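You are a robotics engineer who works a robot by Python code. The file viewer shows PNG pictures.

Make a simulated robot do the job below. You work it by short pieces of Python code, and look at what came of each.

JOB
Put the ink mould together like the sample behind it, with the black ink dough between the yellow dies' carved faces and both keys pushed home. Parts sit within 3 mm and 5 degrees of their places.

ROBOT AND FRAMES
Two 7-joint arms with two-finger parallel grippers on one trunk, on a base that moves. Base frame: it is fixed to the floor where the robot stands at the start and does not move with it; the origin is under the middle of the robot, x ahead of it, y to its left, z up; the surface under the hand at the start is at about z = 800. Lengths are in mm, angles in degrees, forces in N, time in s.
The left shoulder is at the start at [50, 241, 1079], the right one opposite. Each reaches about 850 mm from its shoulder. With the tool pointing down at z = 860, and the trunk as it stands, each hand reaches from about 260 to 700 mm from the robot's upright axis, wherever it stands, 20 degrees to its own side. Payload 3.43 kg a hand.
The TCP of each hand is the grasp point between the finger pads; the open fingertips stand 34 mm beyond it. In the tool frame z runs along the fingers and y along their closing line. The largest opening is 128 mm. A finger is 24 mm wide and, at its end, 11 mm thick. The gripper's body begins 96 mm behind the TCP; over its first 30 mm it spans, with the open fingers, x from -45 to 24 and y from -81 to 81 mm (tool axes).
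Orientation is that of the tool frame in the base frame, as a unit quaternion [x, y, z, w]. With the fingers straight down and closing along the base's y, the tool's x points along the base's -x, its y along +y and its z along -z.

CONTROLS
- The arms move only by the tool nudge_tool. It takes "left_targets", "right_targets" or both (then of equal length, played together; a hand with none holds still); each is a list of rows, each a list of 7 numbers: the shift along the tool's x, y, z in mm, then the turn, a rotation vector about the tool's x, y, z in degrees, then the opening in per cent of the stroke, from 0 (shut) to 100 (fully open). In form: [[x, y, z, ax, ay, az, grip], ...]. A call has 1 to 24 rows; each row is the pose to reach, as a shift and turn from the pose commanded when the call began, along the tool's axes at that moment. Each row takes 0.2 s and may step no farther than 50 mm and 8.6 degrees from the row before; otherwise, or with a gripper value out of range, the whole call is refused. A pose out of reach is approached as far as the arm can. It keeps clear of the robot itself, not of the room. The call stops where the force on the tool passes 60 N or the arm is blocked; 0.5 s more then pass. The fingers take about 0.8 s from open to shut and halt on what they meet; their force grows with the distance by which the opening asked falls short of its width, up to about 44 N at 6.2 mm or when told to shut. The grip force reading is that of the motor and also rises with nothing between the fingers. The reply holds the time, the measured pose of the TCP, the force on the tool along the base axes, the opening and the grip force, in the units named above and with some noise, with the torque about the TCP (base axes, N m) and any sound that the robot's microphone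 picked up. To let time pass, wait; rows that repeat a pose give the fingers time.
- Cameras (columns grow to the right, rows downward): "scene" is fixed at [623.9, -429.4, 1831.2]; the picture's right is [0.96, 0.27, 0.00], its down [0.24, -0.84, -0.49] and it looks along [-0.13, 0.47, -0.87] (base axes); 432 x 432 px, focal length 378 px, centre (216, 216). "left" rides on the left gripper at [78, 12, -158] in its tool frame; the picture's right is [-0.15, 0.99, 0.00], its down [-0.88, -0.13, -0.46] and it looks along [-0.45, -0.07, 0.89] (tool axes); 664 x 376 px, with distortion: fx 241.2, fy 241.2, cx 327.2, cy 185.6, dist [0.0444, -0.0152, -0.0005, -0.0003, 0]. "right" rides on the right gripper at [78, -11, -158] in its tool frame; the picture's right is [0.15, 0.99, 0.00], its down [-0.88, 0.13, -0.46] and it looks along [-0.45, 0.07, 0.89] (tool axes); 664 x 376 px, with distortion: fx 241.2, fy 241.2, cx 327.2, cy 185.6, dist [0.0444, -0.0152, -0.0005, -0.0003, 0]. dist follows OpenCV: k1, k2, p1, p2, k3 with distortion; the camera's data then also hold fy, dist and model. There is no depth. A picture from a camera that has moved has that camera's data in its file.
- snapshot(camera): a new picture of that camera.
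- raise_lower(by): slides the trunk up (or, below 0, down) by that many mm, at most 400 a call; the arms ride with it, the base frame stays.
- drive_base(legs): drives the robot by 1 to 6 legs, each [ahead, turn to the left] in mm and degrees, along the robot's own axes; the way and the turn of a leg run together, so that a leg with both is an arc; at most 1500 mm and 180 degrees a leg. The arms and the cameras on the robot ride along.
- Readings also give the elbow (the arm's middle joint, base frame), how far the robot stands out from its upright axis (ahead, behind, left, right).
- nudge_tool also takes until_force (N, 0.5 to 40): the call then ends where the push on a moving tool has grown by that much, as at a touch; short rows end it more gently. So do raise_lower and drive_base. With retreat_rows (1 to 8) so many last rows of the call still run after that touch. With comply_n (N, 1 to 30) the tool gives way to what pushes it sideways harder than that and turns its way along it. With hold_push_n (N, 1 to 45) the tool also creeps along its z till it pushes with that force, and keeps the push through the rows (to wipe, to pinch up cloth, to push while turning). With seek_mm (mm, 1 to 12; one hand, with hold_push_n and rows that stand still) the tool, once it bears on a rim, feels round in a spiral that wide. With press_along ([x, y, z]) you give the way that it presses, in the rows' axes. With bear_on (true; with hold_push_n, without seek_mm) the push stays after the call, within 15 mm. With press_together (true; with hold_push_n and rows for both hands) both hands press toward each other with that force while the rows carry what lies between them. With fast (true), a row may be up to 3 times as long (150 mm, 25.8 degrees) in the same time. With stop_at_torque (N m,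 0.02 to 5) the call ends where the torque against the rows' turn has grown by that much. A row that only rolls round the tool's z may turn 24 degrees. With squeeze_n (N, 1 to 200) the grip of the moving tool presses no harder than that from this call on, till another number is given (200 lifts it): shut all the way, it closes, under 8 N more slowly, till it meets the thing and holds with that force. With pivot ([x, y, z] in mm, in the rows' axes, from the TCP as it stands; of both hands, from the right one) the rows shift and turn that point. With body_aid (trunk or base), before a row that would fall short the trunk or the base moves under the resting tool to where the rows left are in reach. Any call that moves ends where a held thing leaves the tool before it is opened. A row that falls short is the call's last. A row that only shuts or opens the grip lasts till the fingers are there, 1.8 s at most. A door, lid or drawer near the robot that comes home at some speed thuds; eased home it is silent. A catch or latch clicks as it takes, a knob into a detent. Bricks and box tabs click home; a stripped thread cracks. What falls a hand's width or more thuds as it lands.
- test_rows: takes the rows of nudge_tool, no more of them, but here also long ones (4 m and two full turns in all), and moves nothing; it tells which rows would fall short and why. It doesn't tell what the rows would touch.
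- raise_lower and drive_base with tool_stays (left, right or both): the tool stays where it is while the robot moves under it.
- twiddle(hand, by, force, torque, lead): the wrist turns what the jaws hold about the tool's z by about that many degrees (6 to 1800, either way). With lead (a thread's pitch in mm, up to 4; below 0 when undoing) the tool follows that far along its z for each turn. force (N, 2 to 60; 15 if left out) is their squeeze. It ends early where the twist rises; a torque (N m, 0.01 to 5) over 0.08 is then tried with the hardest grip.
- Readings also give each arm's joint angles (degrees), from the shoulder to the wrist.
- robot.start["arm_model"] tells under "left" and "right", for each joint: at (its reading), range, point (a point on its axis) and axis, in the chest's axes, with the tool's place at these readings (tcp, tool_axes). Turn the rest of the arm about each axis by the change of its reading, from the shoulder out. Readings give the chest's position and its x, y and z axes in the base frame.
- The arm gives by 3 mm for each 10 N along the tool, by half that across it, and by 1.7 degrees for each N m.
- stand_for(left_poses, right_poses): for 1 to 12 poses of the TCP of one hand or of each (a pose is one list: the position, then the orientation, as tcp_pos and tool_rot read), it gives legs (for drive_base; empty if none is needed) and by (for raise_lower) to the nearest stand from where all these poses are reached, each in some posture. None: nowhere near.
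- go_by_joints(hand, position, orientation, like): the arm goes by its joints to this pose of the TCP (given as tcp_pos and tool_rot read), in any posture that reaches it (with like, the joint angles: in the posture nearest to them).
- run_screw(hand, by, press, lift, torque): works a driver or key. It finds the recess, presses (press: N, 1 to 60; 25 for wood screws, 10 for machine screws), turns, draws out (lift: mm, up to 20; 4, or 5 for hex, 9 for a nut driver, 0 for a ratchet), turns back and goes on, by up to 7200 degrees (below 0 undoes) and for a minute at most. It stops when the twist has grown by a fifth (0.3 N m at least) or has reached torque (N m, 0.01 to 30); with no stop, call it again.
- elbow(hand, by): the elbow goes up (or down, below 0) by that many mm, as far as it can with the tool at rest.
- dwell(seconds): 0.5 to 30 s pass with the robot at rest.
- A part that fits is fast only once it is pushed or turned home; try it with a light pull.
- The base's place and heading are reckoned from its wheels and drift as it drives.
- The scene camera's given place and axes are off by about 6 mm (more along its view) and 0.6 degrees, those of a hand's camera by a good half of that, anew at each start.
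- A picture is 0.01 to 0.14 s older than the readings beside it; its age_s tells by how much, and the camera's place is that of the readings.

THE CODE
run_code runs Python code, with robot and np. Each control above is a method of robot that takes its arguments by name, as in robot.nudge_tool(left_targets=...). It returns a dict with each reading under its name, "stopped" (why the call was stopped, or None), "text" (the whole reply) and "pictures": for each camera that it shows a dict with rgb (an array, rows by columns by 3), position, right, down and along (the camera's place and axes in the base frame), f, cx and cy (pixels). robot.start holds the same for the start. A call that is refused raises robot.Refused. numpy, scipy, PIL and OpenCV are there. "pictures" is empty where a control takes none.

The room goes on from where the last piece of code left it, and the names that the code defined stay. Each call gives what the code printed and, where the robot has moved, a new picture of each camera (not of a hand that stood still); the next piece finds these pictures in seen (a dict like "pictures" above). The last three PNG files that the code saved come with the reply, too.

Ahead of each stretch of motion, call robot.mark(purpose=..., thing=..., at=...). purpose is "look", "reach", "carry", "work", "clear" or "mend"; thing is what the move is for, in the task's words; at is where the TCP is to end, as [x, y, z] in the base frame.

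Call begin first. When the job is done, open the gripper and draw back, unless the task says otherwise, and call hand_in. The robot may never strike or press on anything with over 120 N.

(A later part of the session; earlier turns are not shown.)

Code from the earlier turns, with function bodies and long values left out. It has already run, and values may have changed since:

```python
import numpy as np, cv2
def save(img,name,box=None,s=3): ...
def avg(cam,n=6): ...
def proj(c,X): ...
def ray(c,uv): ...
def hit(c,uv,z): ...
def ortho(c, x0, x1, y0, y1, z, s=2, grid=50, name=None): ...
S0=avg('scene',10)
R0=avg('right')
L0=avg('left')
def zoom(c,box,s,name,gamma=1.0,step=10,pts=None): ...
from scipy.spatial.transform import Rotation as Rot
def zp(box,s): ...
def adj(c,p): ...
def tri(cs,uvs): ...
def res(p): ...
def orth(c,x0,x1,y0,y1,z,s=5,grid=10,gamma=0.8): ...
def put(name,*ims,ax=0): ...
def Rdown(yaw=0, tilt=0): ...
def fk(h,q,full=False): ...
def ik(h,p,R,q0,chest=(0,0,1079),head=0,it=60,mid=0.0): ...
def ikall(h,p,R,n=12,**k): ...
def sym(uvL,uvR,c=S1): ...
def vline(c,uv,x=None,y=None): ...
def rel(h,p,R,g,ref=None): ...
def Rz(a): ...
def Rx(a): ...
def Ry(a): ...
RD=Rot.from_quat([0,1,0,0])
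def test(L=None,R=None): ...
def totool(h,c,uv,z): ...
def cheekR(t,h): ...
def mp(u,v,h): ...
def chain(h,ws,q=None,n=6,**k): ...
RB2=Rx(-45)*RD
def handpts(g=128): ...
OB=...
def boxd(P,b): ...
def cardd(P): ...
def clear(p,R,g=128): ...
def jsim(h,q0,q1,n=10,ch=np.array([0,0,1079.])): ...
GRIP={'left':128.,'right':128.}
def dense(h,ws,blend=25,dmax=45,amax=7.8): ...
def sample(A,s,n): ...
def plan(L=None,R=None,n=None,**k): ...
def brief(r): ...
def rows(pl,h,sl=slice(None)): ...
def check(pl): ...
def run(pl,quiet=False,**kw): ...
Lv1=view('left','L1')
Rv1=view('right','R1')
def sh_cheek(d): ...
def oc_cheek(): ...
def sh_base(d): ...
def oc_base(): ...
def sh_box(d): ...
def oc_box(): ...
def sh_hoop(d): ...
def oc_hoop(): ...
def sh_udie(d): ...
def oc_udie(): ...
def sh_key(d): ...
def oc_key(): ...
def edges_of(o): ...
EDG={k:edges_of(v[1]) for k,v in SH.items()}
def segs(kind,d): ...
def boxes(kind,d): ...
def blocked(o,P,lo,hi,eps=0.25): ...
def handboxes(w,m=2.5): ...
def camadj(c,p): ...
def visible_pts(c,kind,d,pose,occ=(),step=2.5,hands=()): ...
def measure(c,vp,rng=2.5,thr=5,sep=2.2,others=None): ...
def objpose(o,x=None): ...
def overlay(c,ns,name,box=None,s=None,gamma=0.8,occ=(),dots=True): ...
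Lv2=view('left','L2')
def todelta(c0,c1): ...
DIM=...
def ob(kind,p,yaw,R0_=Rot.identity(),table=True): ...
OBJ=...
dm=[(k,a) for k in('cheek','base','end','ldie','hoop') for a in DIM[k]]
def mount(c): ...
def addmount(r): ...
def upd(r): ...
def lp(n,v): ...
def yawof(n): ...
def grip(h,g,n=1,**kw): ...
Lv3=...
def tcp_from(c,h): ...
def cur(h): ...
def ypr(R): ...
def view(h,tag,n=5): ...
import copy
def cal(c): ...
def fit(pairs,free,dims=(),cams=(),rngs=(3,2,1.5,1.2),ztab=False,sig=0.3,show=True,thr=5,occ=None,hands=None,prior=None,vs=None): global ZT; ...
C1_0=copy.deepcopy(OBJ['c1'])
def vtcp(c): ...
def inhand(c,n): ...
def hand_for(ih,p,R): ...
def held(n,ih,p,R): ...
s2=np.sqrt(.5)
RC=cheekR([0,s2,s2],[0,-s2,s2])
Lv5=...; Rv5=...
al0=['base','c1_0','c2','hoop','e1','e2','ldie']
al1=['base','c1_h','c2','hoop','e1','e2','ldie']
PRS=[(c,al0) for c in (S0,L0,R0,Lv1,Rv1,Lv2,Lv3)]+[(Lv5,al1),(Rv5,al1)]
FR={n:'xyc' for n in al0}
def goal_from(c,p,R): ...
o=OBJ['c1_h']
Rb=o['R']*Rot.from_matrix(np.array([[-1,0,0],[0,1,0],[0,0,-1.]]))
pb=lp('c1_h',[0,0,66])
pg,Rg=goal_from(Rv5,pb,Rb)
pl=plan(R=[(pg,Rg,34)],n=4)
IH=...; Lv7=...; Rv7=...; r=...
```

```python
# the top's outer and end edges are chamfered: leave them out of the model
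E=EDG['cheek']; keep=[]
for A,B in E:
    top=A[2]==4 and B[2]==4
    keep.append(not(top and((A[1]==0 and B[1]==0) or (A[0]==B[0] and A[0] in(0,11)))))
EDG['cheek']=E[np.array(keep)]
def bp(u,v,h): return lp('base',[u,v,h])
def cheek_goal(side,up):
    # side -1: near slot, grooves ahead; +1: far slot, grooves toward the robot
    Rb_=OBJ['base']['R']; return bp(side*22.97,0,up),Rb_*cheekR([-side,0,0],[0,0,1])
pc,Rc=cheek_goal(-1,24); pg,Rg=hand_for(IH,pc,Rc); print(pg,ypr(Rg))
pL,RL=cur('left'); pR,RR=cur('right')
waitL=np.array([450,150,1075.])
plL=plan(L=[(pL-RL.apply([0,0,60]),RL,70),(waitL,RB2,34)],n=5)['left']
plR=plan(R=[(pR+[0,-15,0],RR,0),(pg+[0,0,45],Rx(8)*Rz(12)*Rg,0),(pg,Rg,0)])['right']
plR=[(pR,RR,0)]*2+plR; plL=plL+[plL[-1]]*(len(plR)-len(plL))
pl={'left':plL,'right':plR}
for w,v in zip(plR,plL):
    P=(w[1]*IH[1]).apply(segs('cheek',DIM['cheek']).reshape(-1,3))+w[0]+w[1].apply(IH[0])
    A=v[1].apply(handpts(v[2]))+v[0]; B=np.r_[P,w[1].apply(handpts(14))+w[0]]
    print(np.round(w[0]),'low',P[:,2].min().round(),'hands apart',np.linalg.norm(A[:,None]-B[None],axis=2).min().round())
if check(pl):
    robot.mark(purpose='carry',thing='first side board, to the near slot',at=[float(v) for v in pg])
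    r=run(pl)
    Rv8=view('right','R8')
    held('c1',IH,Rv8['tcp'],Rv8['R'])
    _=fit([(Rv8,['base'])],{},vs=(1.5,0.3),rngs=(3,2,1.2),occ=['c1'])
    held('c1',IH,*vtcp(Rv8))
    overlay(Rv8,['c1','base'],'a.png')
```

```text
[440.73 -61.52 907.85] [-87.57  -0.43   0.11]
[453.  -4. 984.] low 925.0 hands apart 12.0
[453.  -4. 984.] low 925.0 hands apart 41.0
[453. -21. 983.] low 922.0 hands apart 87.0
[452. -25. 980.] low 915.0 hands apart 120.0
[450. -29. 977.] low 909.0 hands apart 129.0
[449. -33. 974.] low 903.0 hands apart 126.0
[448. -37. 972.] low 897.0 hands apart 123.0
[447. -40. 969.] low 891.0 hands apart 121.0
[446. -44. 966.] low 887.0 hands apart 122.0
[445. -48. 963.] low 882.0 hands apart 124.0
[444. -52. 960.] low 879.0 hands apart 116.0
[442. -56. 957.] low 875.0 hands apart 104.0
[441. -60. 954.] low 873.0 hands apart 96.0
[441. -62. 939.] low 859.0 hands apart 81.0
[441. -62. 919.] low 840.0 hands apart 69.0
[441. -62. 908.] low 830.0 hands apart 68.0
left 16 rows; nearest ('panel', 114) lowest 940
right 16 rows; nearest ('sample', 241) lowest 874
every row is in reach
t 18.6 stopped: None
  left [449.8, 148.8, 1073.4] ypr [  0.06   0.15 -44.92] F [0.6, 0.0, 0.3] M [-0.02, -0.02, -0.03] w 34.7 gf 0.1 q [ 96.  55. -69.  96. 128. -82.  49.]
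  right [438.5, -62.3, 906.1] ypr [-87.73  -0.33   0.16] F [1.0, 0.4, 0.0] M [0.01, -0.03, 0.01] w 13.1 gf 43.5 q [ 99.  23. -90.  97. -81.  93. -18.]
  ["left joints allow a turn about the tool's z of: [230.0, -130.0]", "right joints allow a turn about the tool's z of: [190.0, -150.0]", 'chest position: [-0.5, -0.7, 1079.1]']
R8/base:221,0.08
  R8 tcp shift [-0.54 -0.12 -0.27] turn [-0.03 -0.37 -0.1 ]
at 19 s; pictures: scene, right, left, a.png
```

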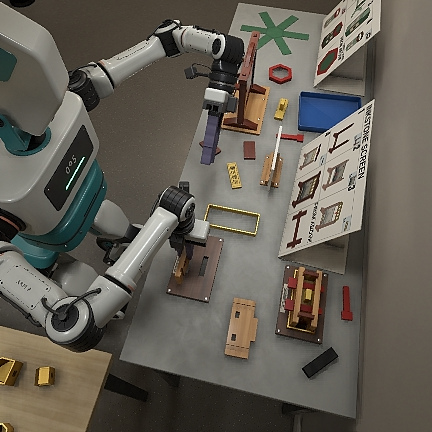

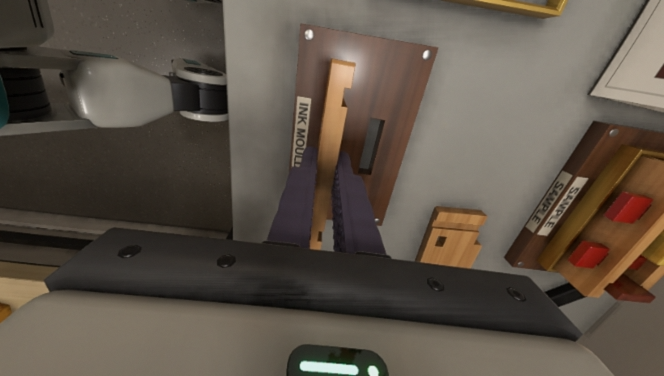

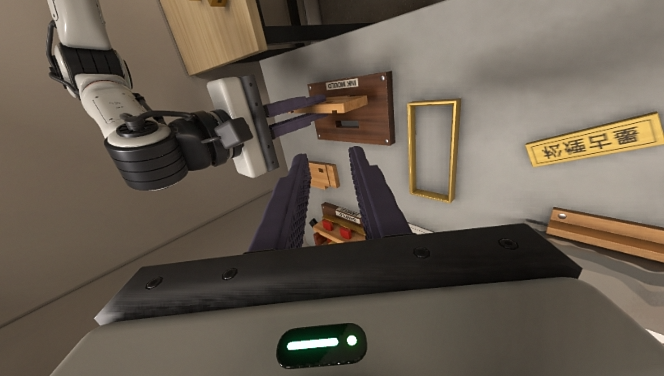

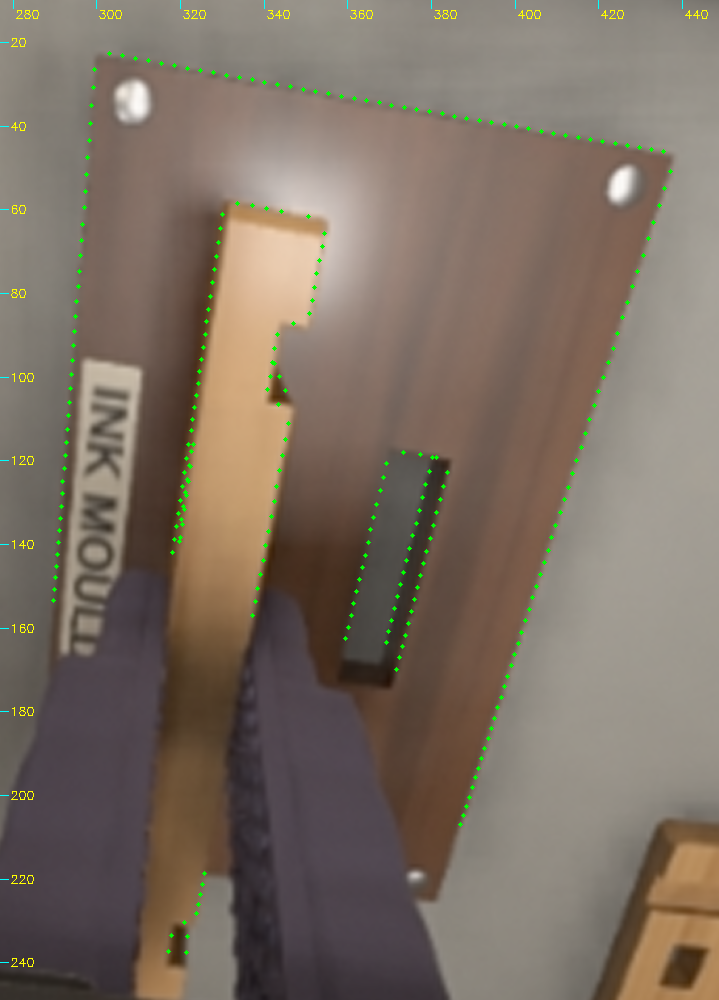

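```python
Lv8=view('left','L8')
OBJ['c1_7']=copy.deepcopy(OBJ['c1_h']); OBJ['c1']['R0']=cheekR([1,0,0],[0,0,1])
held('c1_7',IH,*vtcp(Rv7))
st=['base','c2','hoop','e1','e2','ldie']
PRS=[(c,al0) for c in (S0,L0,R0,Lv1,Rv1,Lv2,Lv3)]+[(Lv5,al1),(Rv5,al1),(Rv7,st+['c1_7']),(Lv7,st+['c1_7']),(Rv8,st+['c1']),(Lv8,st+['c1'])]
FR.update(c1_7='xyzabc',c1='xyzabc')
_=fit(PRS,FR,dims=dm,cams=['scene','left','right'],ztab=True,rngs=(2,1.2),vs=(0.7,0.12))
for c,n in((Rv7,'c1_7'),(Rv8,'c1')):
    ih=inhand(c,n); print(ih[0],np.degrees((ih[1]*RD.inv()).as_rotvec()))
zoom(Rv8,(490,100,664,320),5,'a.png',0.6); overlay(Lv8,['c1','base'],'b.png',gamma=0.6); zoom(Lv8,(300,190,380,255),12,'c.png',0.6)
```

```text
S0/base:55,0.11 S0/c1_0:39,0.09 S0/c2:58,0.07 S0/hoop:37,0.04 S0/e1:8,0.11 S0/e2:8,0.08 S0/ldie:10,0.11 L0/base:173,0.07 L0/c1_0:135,0.07 L0/c2:65,0.08 L0/hoop:39,0.20 L0/e1:24,0.21 L0/e2:20,0.08 L0/ldie:5,0.08 R0/base:133,0.08 R0/c1_0:93,0.08 R0/c2:30,0.12 R0/hoop:25,0.08 R0/e1:56,0.07 R0/e2:25,0.06 R0/ldie:4,0.12 L1/base:11,0.09 L1/c1_0:95,0.07 L1/hoop:30,0.08 L1/e1:26,0.08 L1/e2:70,0.07 L1/ldie:6,0.08 R1/base:217,0.09 R1/c1_0:92,0.10 R1/c2:3,0.09 R1/hoop:51,0.20 R1/e1:46,0.07 R1/e2:19,0.17 R1/ldie:48,0.07 L2/base:13,0.07 L2/c1_0:201,0.07 L2/hoop:195,0.16 L2/ldie:102,0.09 L3/c1_0:292,0.08 L3/hoop:216,0.20 L3/ldie:122,0.07 L5/base:132,0.08 L5/c1_h:260,0.07 L5/c2:1,0.40 L5/hoop:318,0.19 R5/base:217,0.08 R5/c1_h:73,0.18 R5/c2:4,0.10 R5/hoop:52,0.19 R5/e1:46,0.06 R5/e2:20,0.17 R5/ldie:48,0.07 R7/base:451,0.08 R7/hoop:54,0.17 R7/e1:53,0.07 R7/e2:34,0.13 R7/ldie:48,0.19 R7/c1_7:66,0.11 L7/base:129,0.08 L7/c2:1,0.02 L7/hoop:277,0.18 L7/c1_7:268,0.08 R8/base:222,0.07 R8/c2:90,0.16 R8/hoop:80,0.11 R8/c1:73,0.17 L8/base:108,0.10 L8/c2:36,0.10 L8/hoop:123,0.16 L8/ldie:90,0.07 L8/c1:23,0.15
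base [465.39 -59.61 818.87] ypr [2.49 0.   0.  ] sd [0.41 0.43 0.1  0.07]
c1_0 [401.53 220.88 807.72] ypr [3.27 0.   0.  ] sd [0.38 0.35 0.12 0.07]
c2 [ 658.9  -191.33  808.25] ypr [4.87 0.   0.  ] sd [0.61 0.64 0.23 0.12]
hoop [526.84 110.28 800.43] ypr [92.44  0.    0.  ] sd [0.4  0.36 0.07]
e1 [386.37 366.66 800.43] ypr [-35.69   0.     0.  ] sd [0.48 0.47 0.17]
e2 [518.39 390.22 800.43] ypr [-75.2   0.    0. ] sd [0.53 0.5  0.19]
ldie [493.89 275.07 800.43] ypr [-65.33   0.     0.  ] sd [0.43 0.4  0.08]
c1_h [451.97  41.55 938.11] ypr [ 0.16 -0.29 -0.55] sd [0.37 0.37 0.58 0.11 0.07 0.09]
c1_7 [451.81  41.91 939.21] ypr [ 0.19  0.04 -0.69] sd [0.37 0.37 0.58 0.1  0.07 0.09]
c1 [441.35 -60.38 843.68] ypr [ 2.14 -1.17  0.52] sd [0.41 0.43 0.72 0.17 0.12 0.09]
base {'W': 59.84, 's1': 30.41, 's0': 15.54, 'L': 96.83, 'sl': 30.48, 'H': 17.06}
cheek {'L': 74.9, 'g1': 61.25, 'g0': 49.7, 'k1': 38.43, 'T': 29.86, 'k0': 21.54, 't': 6.82, 'gd': 3.99, 'Th': 12.08, 'h0': 37.74, 'h1': 49.11, 'H': 59.71}
end {'a': 36.71, 'b': 19.33, 'H': 9.03}
hoop {'a': 35.35, 'ai': 32.43, 'b': 80.05, 'bi': 77.33, 'H': 18.2}
ldie {'a': 49.68, 'b': 15.11, 'H': 8.91}
scene [-0.46 -0.76  6.02 -0.6   0.44  0.23] sd [3.47 2.75 1.84 0.13 0.17 0.12]
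left [-0.94  2.61 -1.77  0.02  0.03 -0.17] sd [0.46 0.45 0.59 0.06 0.06 0.07]
right [ 2.13  1.79  5.47 -0.23  0.45 -0.44] sd [0.52 0.59 0.61 0.07 0.07 0.07]
  L0 tcp shift [ 0.45 -0.77  0.38] turn [ 0.1  -0.03  0.09]
  R0 tcp shift [ 0.07 -0.43 -0.01] turn [ 0.02  0.07 -0.08]
  L1 tcp shift [-1.05  1.01  0.68] turn [ 0.07 -0.03  0.15]
  R1 tcp shift [ 0.41  0.58 -0.03] turn [-0.04 -0.1   0.04]
  L2 tcp shift [0.13 0.71 0.8 ] turn [ 0.01 -0.02 -0.03]
  L3 tcp shift [-0.29 -0.83 -0.82] turn [ 0.2   0.02 -0.03]
  L5 tcp shift [ 0.28 -0.27 -0.52] turn [-0.24 -0.16  0.02]
  R5 tcp shift [0.25 0.88 0.15] turn [-0.11 -0.14 -0.04]
  R7 tcp shift [-0.89 -0.86  0.04] turn [-0.02 -0.09 -0.1 ]
  L7 tcp shift [ 0.35  0.36 -0.3 ] turn [-0.27 -0.08  0.04]
  R8 tcp shift [-0.   -0.31  0.16] turn [ 0.22 -0.16 -0.01]
  L8 tcp shift [ 0.31 -0.1  -0.49] turn [ 0.33 -0.01 -0.04]
table 800.4325618760907
[ 0.88  1.41 65.21] [0.43 0.43 0.2 ]
[ 1.02  2.43 64.1 ] [-0.91  0.6  -0.02]
at 19 s; pictures: a.png, b.png, c.png
```

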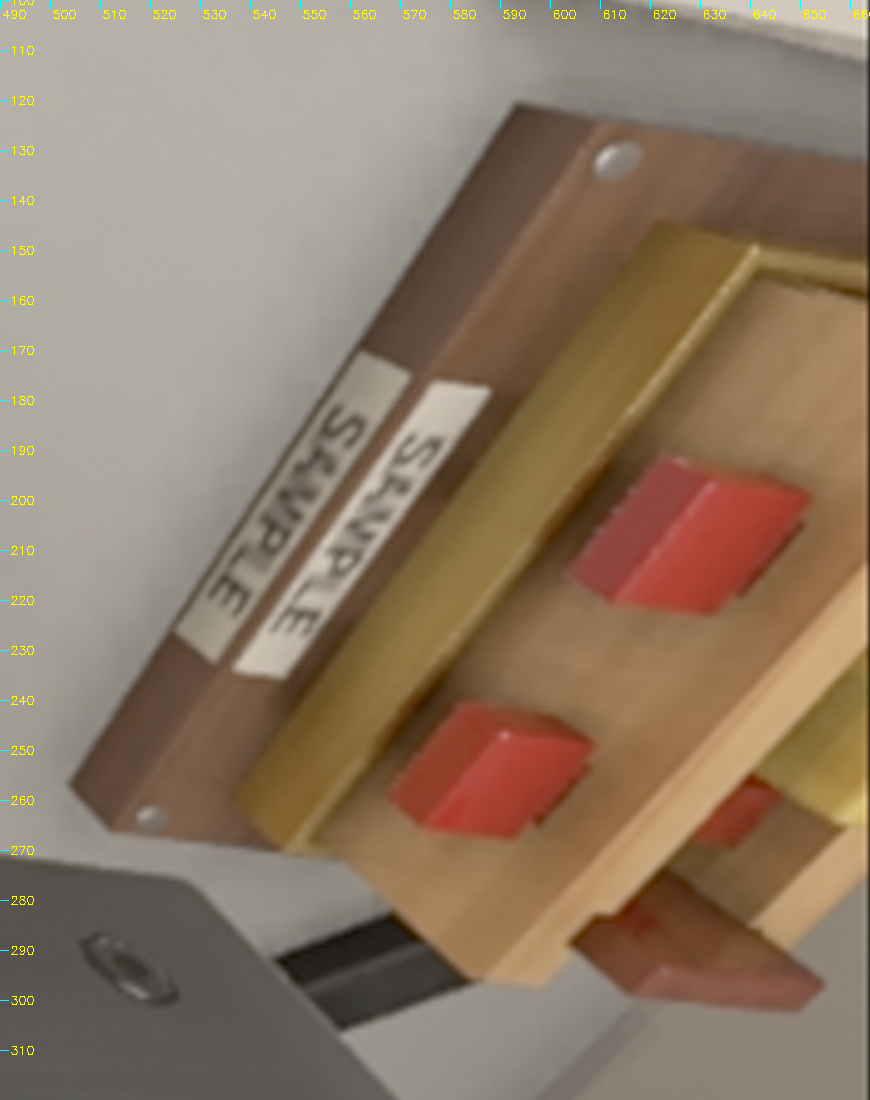

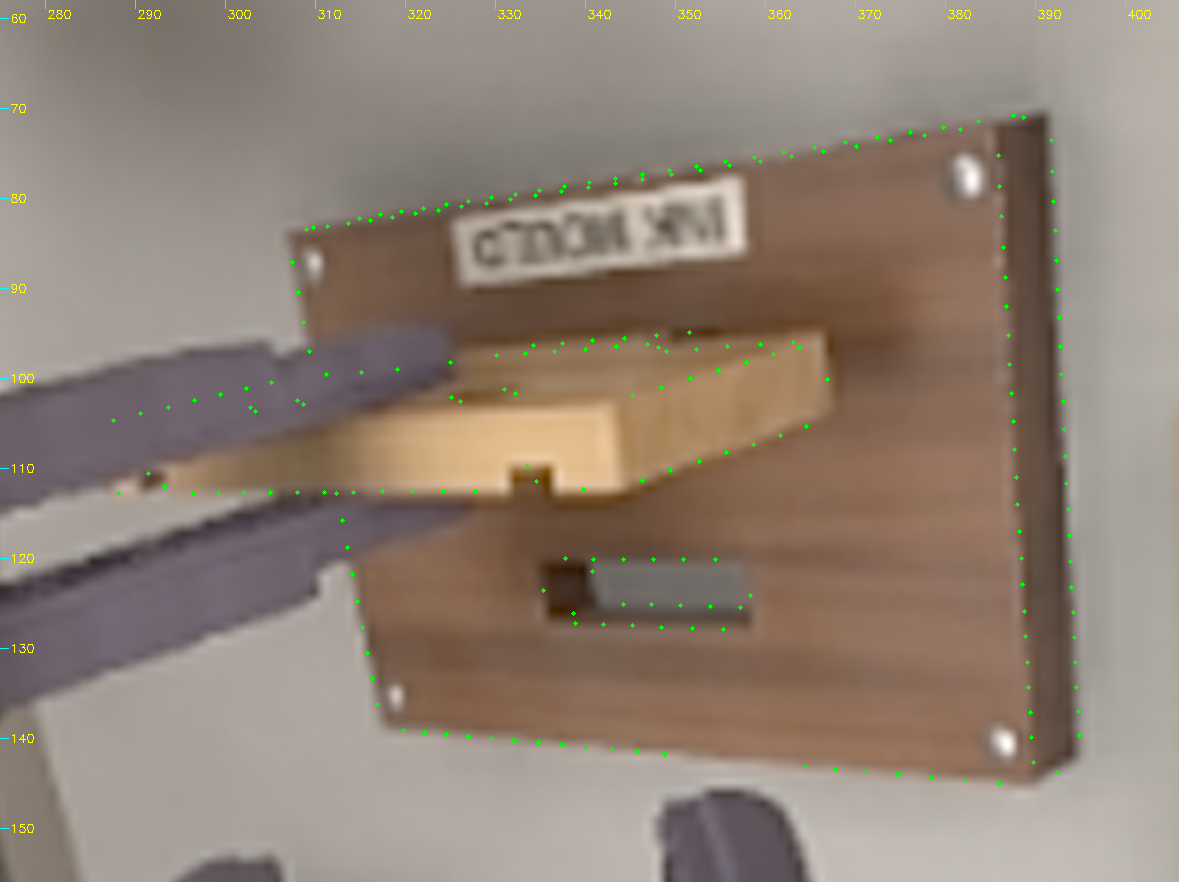

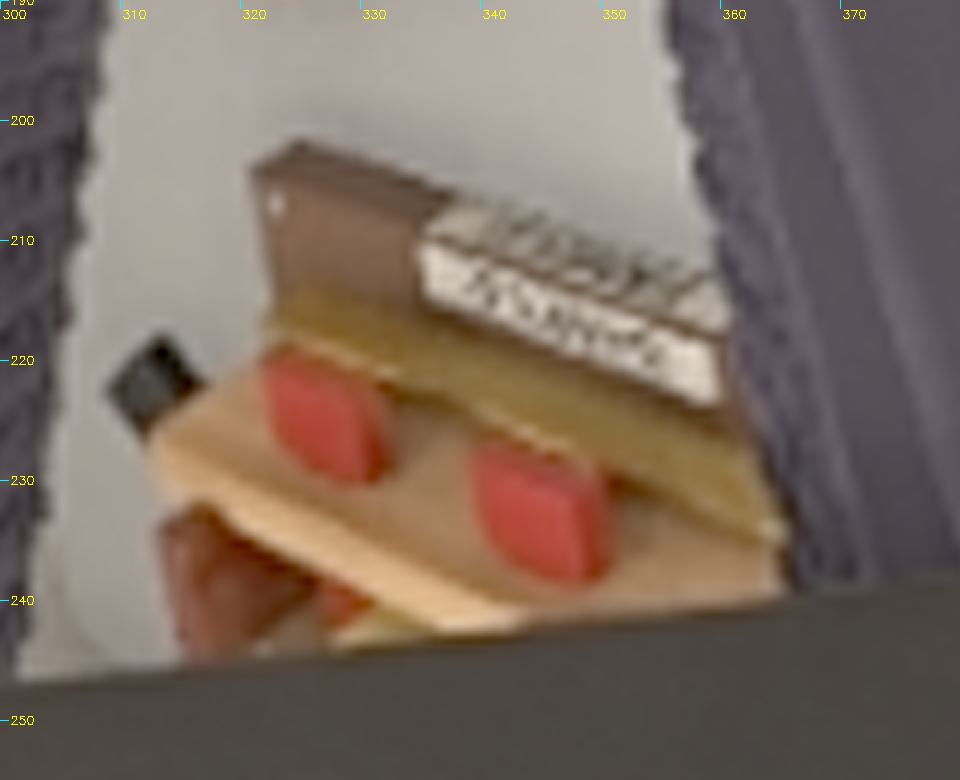

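```python
def inbase(n,R0_=None):
    b=OBJ['base'];o=OBJ[n]; return b['R'].inv().apply(o['p']-b['p']),(b['R'].inv()*o['R']*o['R0'].inv()).as_euler('ZYX',degrees=True)
print('free',inbase('c1'))
IHc=(np.array([0.9,1.5,65.3]),Rot.from_rotvec(np.radians([0,0.45,0]))*RD)
print(IHc[1].as_matrix().round(4).tolist())
for views in ([(Rv8,['c1'])],[(Lv8,['c1'])],[(Rv8,['c1']),(Lv8,['c1'])]):
    held('c1',IHc,*vtcp(Rv8)); _=fit(views,{'c1':'xyc'},rngs=(1.5,1.2)); print('  ->',inbase('c1'),inhand(Rv8,'c1')[0])
overlay(Rv8,['c1'],'a.png',box=(300,45,370,170),s=9); overlay(Lv8,['c1'],'b.png',box=(285,85,375,120),s=14)
```

```text
free (array([-24.05,   0.28,  24.81]), array([-0.35, -1.17,  0.52]))
[[-1.0, 0.0, -0.0079], [0.0, 1.0, 0.0], [0.0079, 0.0, -1.0]]
R8/c1:75,0.29
c1 [440.59 -60.45 842.48] ypr [ 2.05 -0.26  0.37] sd [0.05 0.07 0.06]
  -> (array([-24.81,   0.24,  23.61]), array([-0.44, -0.26,  0.37])) [ 0.98  1.66 65.3 ]
L8/c1:32,0.19
c1 [440.49 -61.25 842.48] ypr [ 1.99 -0.26  0.37] sd [0.16 0.43 0.16]
  -> (array([-24.94,  -0.56,  23.61]), array([-0.5 , -0.26,  0.37])) [ 0.18  1.53 65.3 ]
R8/c1:75,0.29 L8/c1:32,0.20
c1 [440.57 -60.48 842.48] ypr [ 2.05 -0.26  0.37] sd [0.05 0.07 0.06]
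  -> (array([-24.83,   0.22,  23.61]), array([-0.44, -0.26,  0.37])) [ 0.96  1.64 65.3 ]
at 19 s; pictures: a.png, b.png
```

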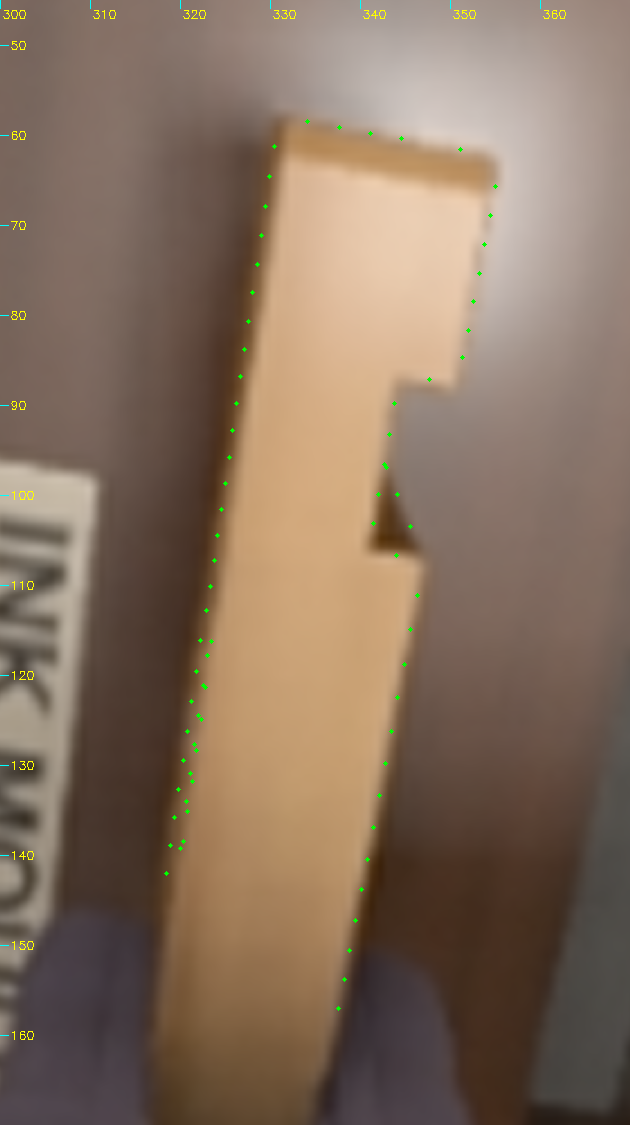

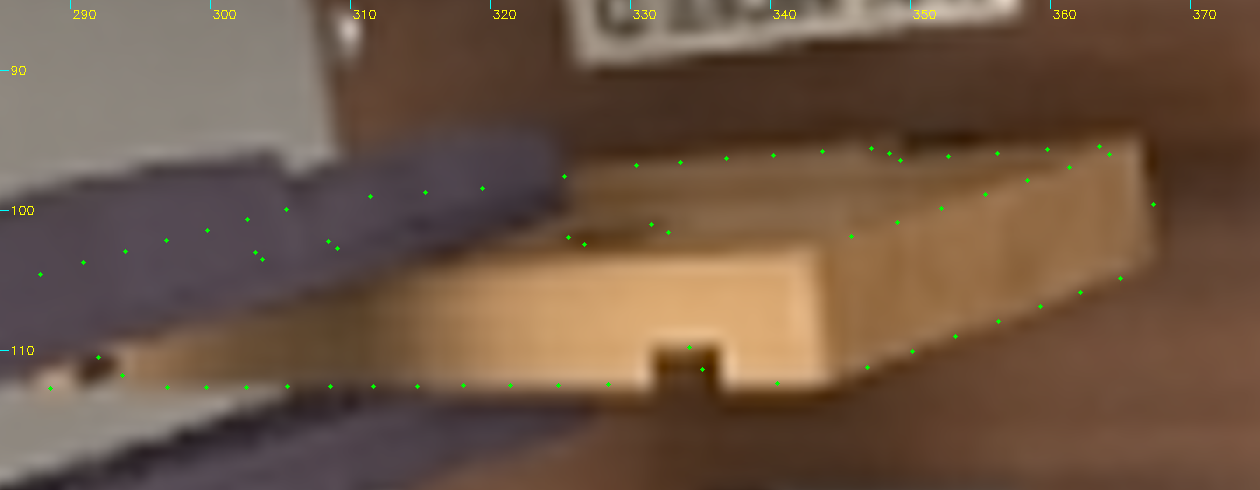

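```python
DIM['cheek']['t']=6.95
IH=inhand(Rv8,'c1'); IH=(IH[0]-[0,0.05,0],IH[1])
def move_held(h,c,ih,p,R,g,n=2,**kw):
    ph,Rh=hand_for(ih,p,R); pg,Rg=goal_from(c,ph,Rh)
    pl=plan(**{'L' if h=='left' else 'R':[(pg,Rg,g)]},n=n)
    return run(pl,**kw)
def relook(h,tag,n,ih,objs=('base',),occ=(),vs=(1.0,0.15)):
    c=view(h,tag); held(n,ih,c['tcp'],c['R'])
    _=fit([(c,list(objs))],{},vs=vs,rngs=(2.5,1.5,1.2),occ=[n]+list(occ)); held(n,ih,*vtcp(c)); print('->',n,'in base',*inbase(n)); return c
r=move_held('right',Rv8,IH,*cheek_goal(-1,15.5),0)
Rv9=relook('right','R9','c1',IH)
```

```text
t 19.2 stopped: None
  left [449.9, 148.8, 1073.2] ypr [  0.17   0.19 -44.92] F [0.0, 0.6, -0.4] M [-0.01, 0.01, 0.01] w 34.7 gf 0.0 q [ 96.  55. -69.  96. 128. -82.  49.]
  right [440.9, -62.1, 898.9] ypr [-87.24  -0.56  -0.42] F [0.7, -0.6, -0.7] M [-0.02, -0.01, 0.0] w 13.1 gf 43.7 q [ 99.  23. -91.  96. -82.  92. -19.]
  ["right joints allow a turn about the tool's z of: [190.0, -150.0]", 'chest position: [-0.4, -0.7, 1079.1]']
R9/base:228,0.08
  R9 tcp shift [-0.85  1.02  0.34] turn [ 0.   -0.16 -0.07]
-> c1 in base [-24.3    0.75  15.35] [ 0.23  0.22 -0.04]
at 19 s; pictures: scene, right
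```

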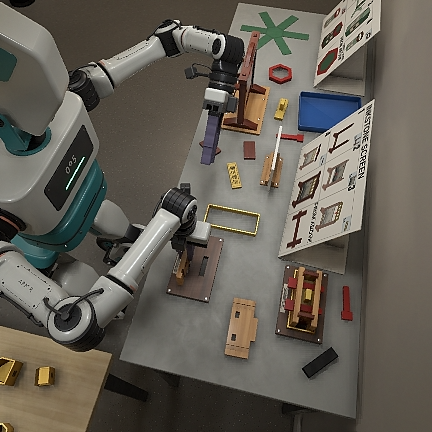

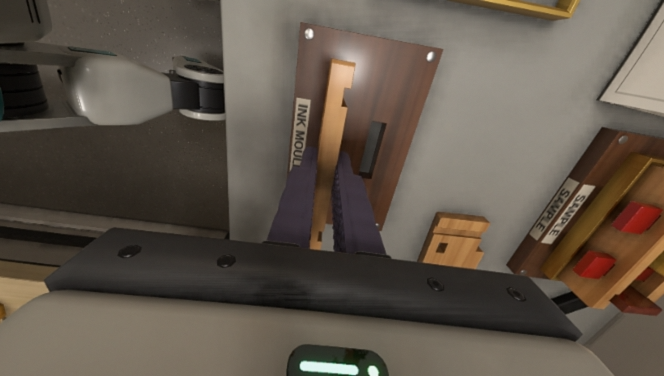

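```python
print(Rv8['tcp'],ypr(Rv8['R']),'->',Rv9['tcp'],ypr(Rv9['R'])); print(vtcp(Rv8)[0],ypr(vtcp(Rv8)[1]),'->',vtcp(Rv9)[0],ypr(vtcp(Rv9)[1]))
Lv9=view('left','L9'); print(Lv8['tcp'],Lv9['tcp'])
_=fit([(Lv9,['base','hoop','ldie','c2'])],{},vs=(1.0,0.2),rngs=(2,1.2),occ=['c1'])
_=fit([(Lv9,['c1'])],{'c1':'xy'},rngs=(1.5,1.2)); print(inbase('c1'))
held('c1',IH,*vtcp(Rv9)); _=fit([(Rv9,['c1'])],{'c1':'xyc'},rngs=(1.5,1.2)); print(inbase('c1'))
held('c1',IH,*vtcp(Rv9))
overlay(Lv9,['c1','base'],'b.png',box=(285,70,395,150),s=11,gamma=0.6)
```

```text
[438.67 -61.11 907.61] [-87.87  -0.29   0.09] -> [440.62 -61.41 899.19] [-87.13  -0.48  -0.38]
[438.67 -61.42 907.77] [-87.88  -0.08   0.26] -> [439.77 -60.39 899.53] [-87.2   -0.49  -0.22]
[ 449.61  147.76 1074.99] [ 449.8   147.88 1074.77]
L9/base:107,0.11 L9/hoop:118,0.17 L9/ldie:90,0.07 L9/c2:35,0.10
  L9 tcp shift [ 0.24 -0.21 -0.4 ] turn [ 0.35 -0.   -0.03]
L9/c1:32,0.09
c1 [441.27 -61.28 834.22] ypr [ 2.72  0.22 -0.04] sd [0.12 0.39]
(array([-24.17,  -0.61,  15.35]), array([ 0.23,  0.22, -0.04]))
R9/c1:76,0.21
c1 [441.04 -59.91 834.22] ypr [ 2.7   0.22 -0.04] sd [0.04 0.07 0.05]
(array([-24.34,   0.76,  15.35]), array([ 0.21,  0.22, -0.04]))
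at 19 s; pictures: b.png
```

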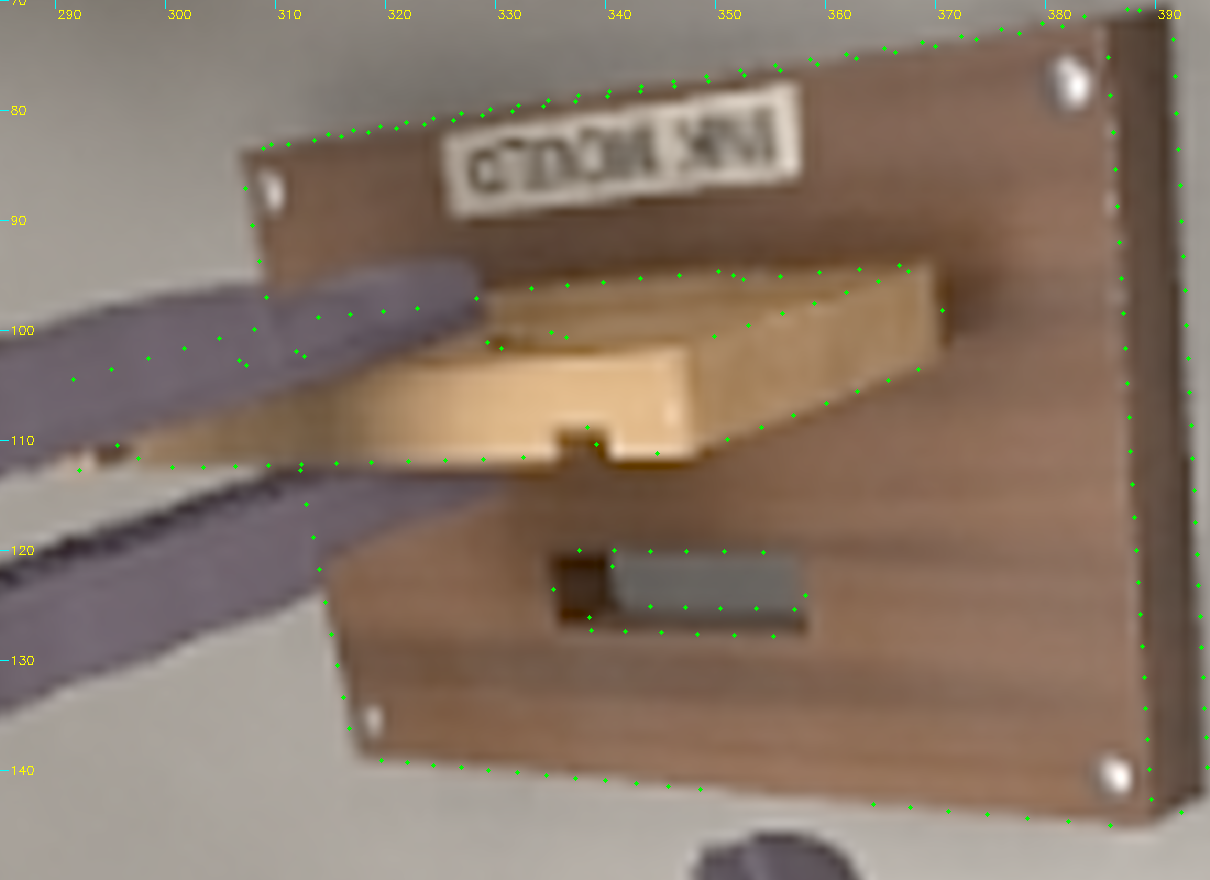

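```python
def shift_rows(h,ds,g,dR=None):
    """rows for plain shifts given along the mould's axes (u ahead, v left, up)"""
    p,R=cur(h); B=OBJ['base']['R']; out=[]
    for i,d in enumerate(ds):
        Rn=R if dR is None else B*dR*B.inv()*R
        out.append(rel(h,p+B.apply(d),Rn,g))
    return out
def shift(h,ds,g=None,dR=None,**kw):
    g=GRIP[h] if g is None else g
    r=upd(robot.nudge_tool(**{h+'_targets':shift_rows(h,ds,g,dR)},**kw)); GRIP[h]=g; brief(r); return r
robot.mark(purpose='carry',thing='first side board, into the near slot',at=[float(v) for v in cur('right')[0]+[1.3,-.5,-15.4]])
r=shift('right',[[1.3,-.5,-1],[1.3,-.5,-3],[1.3,-.5,-6],[1.3,-.5,-10],[1.3,-.5,-14],[1.3,-.5,-16.5]],until_force=6)
Rv10=relook('right','R10','c1',IH)
```

```text
t 20.8 stopped: stopped in row 5 (right hand): the force on the tool changed by as much as was asked; the commanded pose now lies on the row's line, as far along as the tool got
  left [449.8, 148.8, 1073.3] ypr [  0.17   0.19 -44.92] F [0.0, -0.4, 0.2] M [0.02, 0.02, -0.01] w 34.7 gf 0.0 q [ 96.  55. -69.  96. 128. -82.  49.]
  right [443.4, -62.5, 893.4] ypr [-87.32  -0.56  -0.42] F [-0.3, -0.9, -0.8] M [-0.03, 0.02, -0.06] w 13.1 gf 44.1 q [ 98.  23. -91.  96. -82.  92. -19.]
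  ["right joints allow a turn about the tool's z of: [190.0, -150.0]", 'chest position: [-0.4, -0.8, 1079.0]', "stopped in row 5 (right hand): the force on the tool changed by as much as was asked; the commanded pose now lies on the row's line, as far along as the tool got"]
R10/base:236,0.09
  R10 tcp shift [-1.36  0.56  0.01] turn [ 0.09 -0.08  0.02]
-> c1 in base [-22.22   0.03   9.15] [0.16 0.34 0.02]
at 21 s; pictures: scene, right
```

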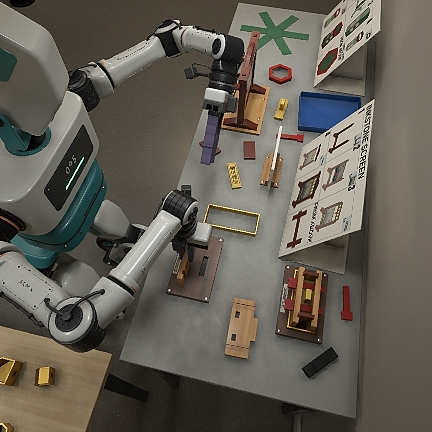

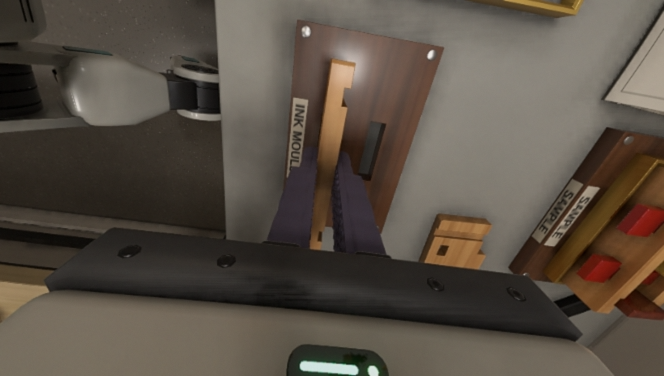

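```python
r=shift('right',[[-.4,0,-2],[-.4,0,-5],[-.4,0,-8],[-.4,0,-10],[-.4,0,-12]],until_force=10)
Rv11=relook('right','R11','c1',IH)
```

```text
t 22.1 stopped: None
  left [449.6, 148.8, 1073.5] ypr [  0.06   0.15 -44.92] F [-0.4, 0.0, 1.3] M [-0.01, 0.01, 0.02] w 34.7 gf 0.1 q [ 96.  55. -69.  96. 128. -82.  49.]
  right [442.4, -61.3, 881.7] ypr [-87.24  -0.56  -0.26] F [-0.2, 0.8, 2.1] M [-0.15, -0.04, 0.02] w 13.1 gf 44.3 q [ 97.  23. -92.  97. -83.  91. -19.]
  ["right joints allow a turn about the tool's z of: [190.0, -150.0]", 'chest position: [-0.7, -0.7, 1079.1]']
R11/base:242,0.08
  R11 tcp shift [-0.1   0.55 -0.35] turn [ 0.01 -0.23 -0.15]
-> c1 in base [-22.89  -0.1   -0.85] [ 0.16  0.07 -0.02]
at 22 s; pictures: scene, right
```

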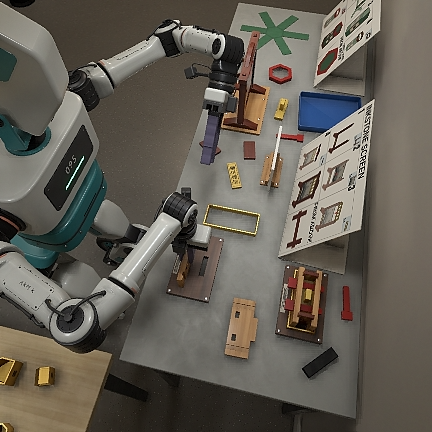

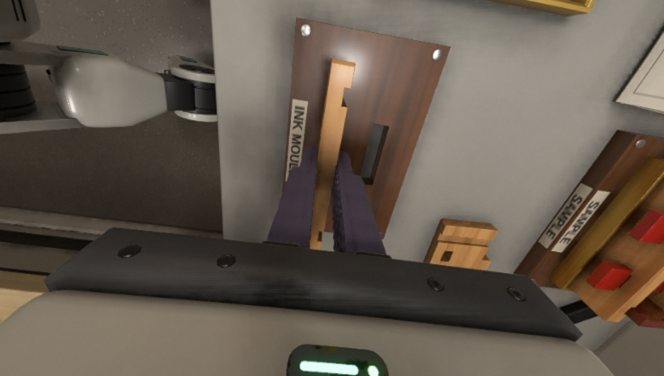

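```python
robot.mark(purpose='clear',thing='first side board',at=[float(v) for v in cur('right')[0]])
r=grip('right',26)
OBJ['c1']['p'],OBJ['c1']['R']=cheek_goal(-1,0)
g=lp('c2',[48,0,29.85]); g[2]=837.5; Rg=Rz(yawof('c2')-90)*RD; print(g)
p0,R0_=cur('right')
pl=plan(R=[(p0+[0,0,55],R0_,30),(g+[-25,20,85],Rg,82),(g+[0,0,45],Rg,82),(g,Rg,82)],dmax=42)
for w in pl['right']: print(np.round(w[0]),round(w[2]))
if check(pl):
    robot.mark(purpose='reach',thing='second side board of the ink mould',at=[float(v) for v in g])
    r=run(pl)
    Rv12=view('right','R12')
    _=fit([(Rv12,['c2','base','c1'])],{},vs=(1,0.15),rngs=(3,2,1.2))
    print(vtcp(Rv12),inhand(Rv12,'c2')[0])
    overlay(Rv12,['c2','base','c1'],'a.png')
```

```text
t 22.9 stopped: None
  left [449.7, 148.8, 1073.3] ypr [  0.17   0.19 -44.92] F [0.4, -0.1, 0.6] M [0.01, 0.0, 0.01] w 34.7 gf 0.1 q [ 96.  55. -69.  96. 128. -82.  49.]
  right [441.3, -61.6, 880.7] ypr [-87.24  -0.56  -0.26] F [-0.4, -0.3, 0.5] M [0.02, -0.01, 0.02] w 25.7 gf 0.0 q [ 97.  23. -92.  97. -84.  91. -19.]
  ["right joints allow a turn about the tool's z of: [190.0, -150.0]", 'chest position: [-0.5, -0.7, 1079.0]']
[ 633.23 -241.69  837.5 ]
[442. -63. 907.] 28
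[456. -76. 935.] 34
[ 486. -105.  933.] 44
[ 516. -133.  930.] 53
[ 546. -162.  928.] 63
[ 576. -191.  925.] 72
[ 606. -219.  920.] 81
[ 628. -237.  890.] 82
[ 633. -242.  856.] 82
[ 633. -242.  838.] 82
right 10 rows; nearest ('sample', 61) lowest 804
every row is in reach
t 25.6 stopped: None
  left [449.7, 148.7, 1073.3] ypr [  0.06   0.15 -44.92] F [-0.2, 0.0, 0.9] M [-0.01, 0.02, -0.02] w 34.7 gf 0.0 q [ 96.  55. -69.  96. 128. -82.  49.]
  right [633.8, -240.7, 835.4] ypr [-85.06  -0.32  -0.18] F [-0.4, 0.5, -0.2] M [0.01, 0.04, -0.01] w 82.0 gf 0.1 q [ 90.  20. -92.  41. -88.  89. -74.]
  ["right joints allow a turn about the tool's z of: [240.0, -90.0]", 'chest position: [-0.5, -0.7, 1079.1]']
R12/c2:259,0.08
  R12 tcp shift [-0.7   1.71  1.69] turn [ 0.11  0.09 -0.01]
(array([ 632.58, -239.15,  838.39]), Rotation.from_matrix(array([[-0.09,  1.  , -0.  ],
                            [ 1.  ,  0.09, -0.  ],
                            [-0.  , -0.01, -1.  ]]))) [45.44 30.54 29.82]
at 26 s; pictures: scene, right, a.png
```

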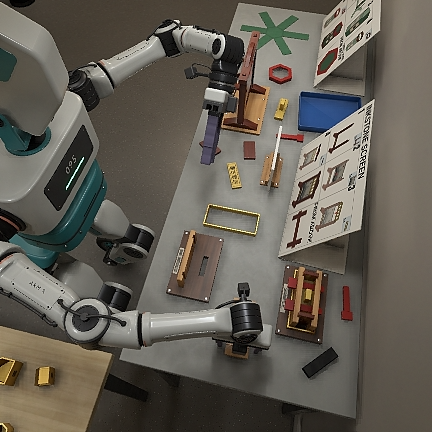

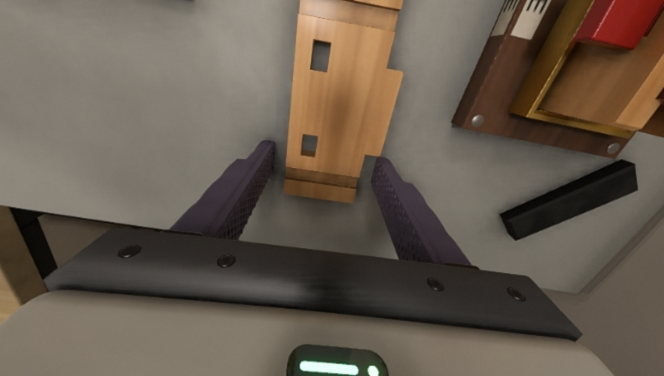

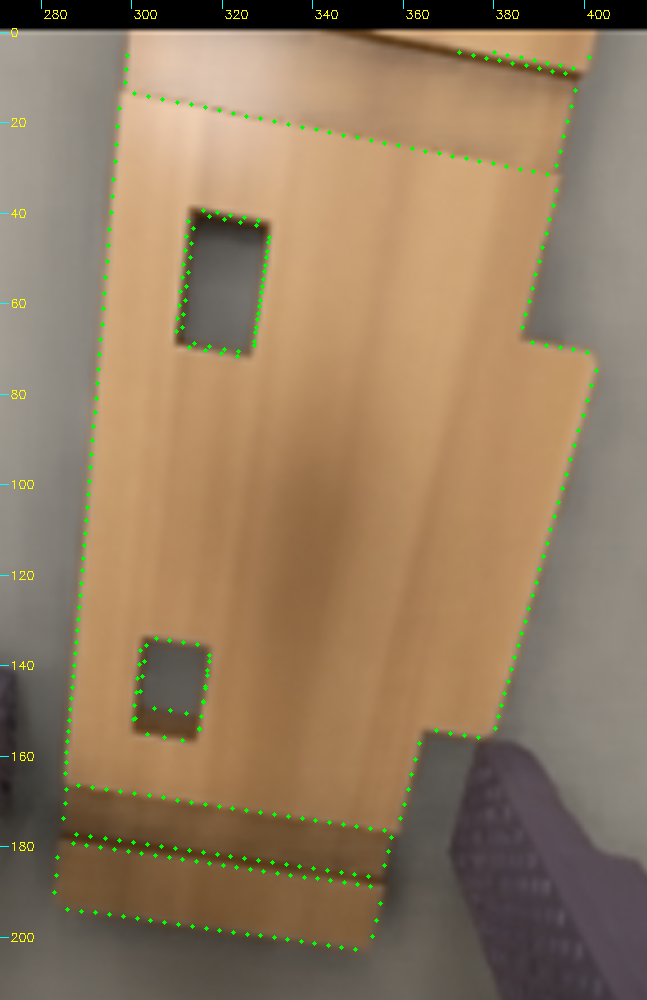

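```python
r=grip('right',40)
Rv13=view('right','R13'); Rv13['dv']=Rv12['dv'].copy()
OBJ['c2_0']=copy.deepcopy(OBJ['c2'])
_=fit([(Rv13,['c2'])],{'c2':'xyc'},rngs=(2,1.2))
IH=inhand(Rv13,'c2'); print(IH[0],IH[1].as_matrix().round(4).tolist())
H2=np.array([475,-45,975.]); RC2=cheekR([0,-s2,s2],[0,s2,s2]); pC2=H2-RC2.apply([0,0,30])
pa,Ra=hand_for(IH,pC2,RC2); print(pa,ypr(Ra))
p0,R0_=cur('right')
pw=pC2+RC2.apply([0,0,66+55])
plR=plan(R=[(p0+[0,0,50],R0_,40),([540,-190,965],Rx(15)*Rz(-130)*RD,40),(pa,Ra,40)])['right']
plL=plan(L=[(pw,RB2,34)],n=6)['left']; plL=[(*cur('left'),34)]*(len(plR)-6)+plL
pl={'left':plL,'right':plR}
for w,v in zip(plR,plL):
    P=(w[1]*IH[1]).apply(segs('cheek',DIM['cheek']).reshape(-1,3))+w[0]+w[1].apply(IH[0])
    A=v[1].apply(handpts(v[2]))+v[0]; B=np.r_[P,w[1].apply(handpts(60))+w[0]]
    print(np.round(w[0]),'low',P[:,2].min().round(),'sample',round(boxd(P,OB['sample'])),'c1',round(boxd(P,([430,-140,800],[452,20,880]))),'hands apart',np.linalg.norm(A[:,None]-B[None],axis=2).min().round())
ok=check(pl) and 58<r['right_grip_width']<61
```

```text
t 26.2 stopped: None
  left [449.8, 148.7, 1073.3] ypr [  0.06   0.15 -44.92] F [-0.1, -0.2, 0.1] M [-0.02, 0.01, 0.03] w 34.7 gf 0.1 q [ 96.  55. -69.  96. 128. -82.  49.]
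  right [633.9, -240.7, 835.5] ypr [-85.06  -0.32  -0.18] F [-0.2, 0.1, 0.4] M [-0.01, 0.03, -0.03] w 59.3 gf 43.8 q [ 90.  20. -92.  41. -88.  89. -74.]
  ["right joints allow a turn about the tool's z of: [240.0, -90.0]", 'chest position: [-0.5, -0.7, 1079.1]']
R13/c2:229,0.08
c2 [ 659.55 -190.97  808.25] ypr [5.25 0.   0.  ] sd [0.02 0.03 0.04]
[45.72 31.14 29.85] [[-1.0, -0.004, -0.0042], [0.0042, -0.0046, -1.0], [0.004, -1.0, 0.0046]]
[429.53 -65.5  997.18] [179.99  -0.33 -45.26]
[ 633. -241.  863.] low 826.0 sample 65 c1 142 hands apart 279.0
[ 624. -236.  895.] low 857.0 sample 69 c1 142 hands apart 276.0
[ 609. -228.  907.] low 868.0 sample 75 c1 139 hands apart 270.0
[ 594. -219.  920.] low 878.0 sample 82 c1 136 hands apart 266.0
[ 579. -211.  932.] low 889.0 sample 87 c1 119 hands apart 265.0
[ 564. -203.  945.] low 900.0 sample 94 c1 103 hands apart 261.0
[ 549. -195.  957.] low 911.0 sample 103 c1 88 hands apart 251.0
[ 535. -184.  966.] low 919.0 sample 114 c1 74 hands apart 241.0
[ 520. -168.  971.] low 921.0 sample 122 c1 65 hands apart 230.0
[ 506. -151.  975.] low 924.0 sample 131 c1 67 hands apart 220.0
[ 491. -135.  979.] low 928.0 sample 141 c1 56 hands apart 193.0
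[ 477. -119.  983.] low 932.0 sample 151 c1 52 hands apart 151.0
[ 463. -103.  988.] low 934.0 sample 163 c1 56 hands apart 108.0
[448. -87. 992.] low 937.0 sample 176 c1 59 hands apart 66.0
[436. -73. 995.] low 939.0 sample 188 c1 59 hands apart 34.0
[430. -65. 997.] low 940.0 sample 194 c1 60 hands apart 24.0
left 16 rows; nearest ('screen', 159) lowest 996
right 16 rows; nearest ('sample', 80) lowest 829
every row is in reach
at 26 s; pictures: scene, right
```

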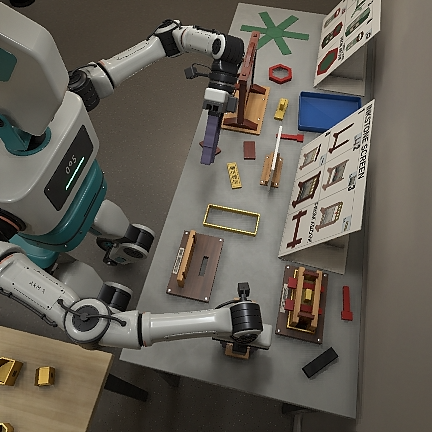

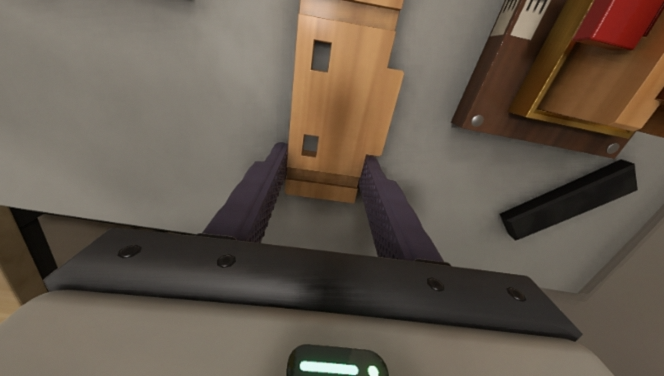

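```python
robot.mark(purpose='carry',thing='second side board, to the left hand to stand it up',at=[float(v) for v in pa])
r=run(pl)
Rv14=view('right','R14'); Lv14=view('left','L14')
held('c2',IH,Rv14['tcp'],Rv14['R']); OBJ['c2']['R0']=RC2
_=fit([(Rv14,['c2','base','c1','hoop','ldie','e1']),(Lv14,['c2','base','c1'])],{'c2':'xyzabc'},vs=(0.8,0.15),rngs=(3,2,1.2))
print(inhand(Rv14,'c2')[0])
overlay(Rv14,['c2','base','c1','hoop'],'a.png'); overlay(Lv14,['c2','base','c1'],'b.png')
```

```text
t 29.9 stopped: None
  left [473.5, 20.5, 1036.6] ypr [  0.06   0.15 -44.77] F [0.3, 0.4, 0.4] M [-0.02, 0.02, -0.02] w 34.7 gf 0.2 q [ 94.  38. -74.  94. 119. -70.  58.]
  right [431.0, -67.3, 998.2] ypr [179.73  -0.24 -45.64] F [0.6, 0.8, -0.3] M [-0.03, 0.07, 0.01] w 59.3 gf 44.2 q [ 93.  52. -79. 108. -58.  64.  55.]
  ["left joints allow a turn about the tool's z of: [230.0, -140.0]", "right joints allow a turn about the tool's z of: [160.0, -230.0]", 'chest position: [0.1, 1.7, 1081.1]']
R14/c2:223,0.18 R14/base:173,0.27 R14/c1:90,0.17 R14/ldie:45,0.15 R14/e1:1,0.06 L14/c2:72,0.15 L14/base:254,0.11 L14/c1:80,0.13
c2 [476.81 -65.63 956.45] ypr [-0.42 -0.09  0.24] sd [0.11 0.11 0.13 0.11 0.06 0.05]
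  R14 tcp shift [1.33 1.21 1.68] turn [-0.17 -0.13 -0.07]
  L14 tcp shift [-0.33  0.21 -0.74] turn [ 0.07 -0.03 -0.05]
[45.81 31.26 29.96]
at 30 s; pictures: scene, right, left, a.png, b.png
```

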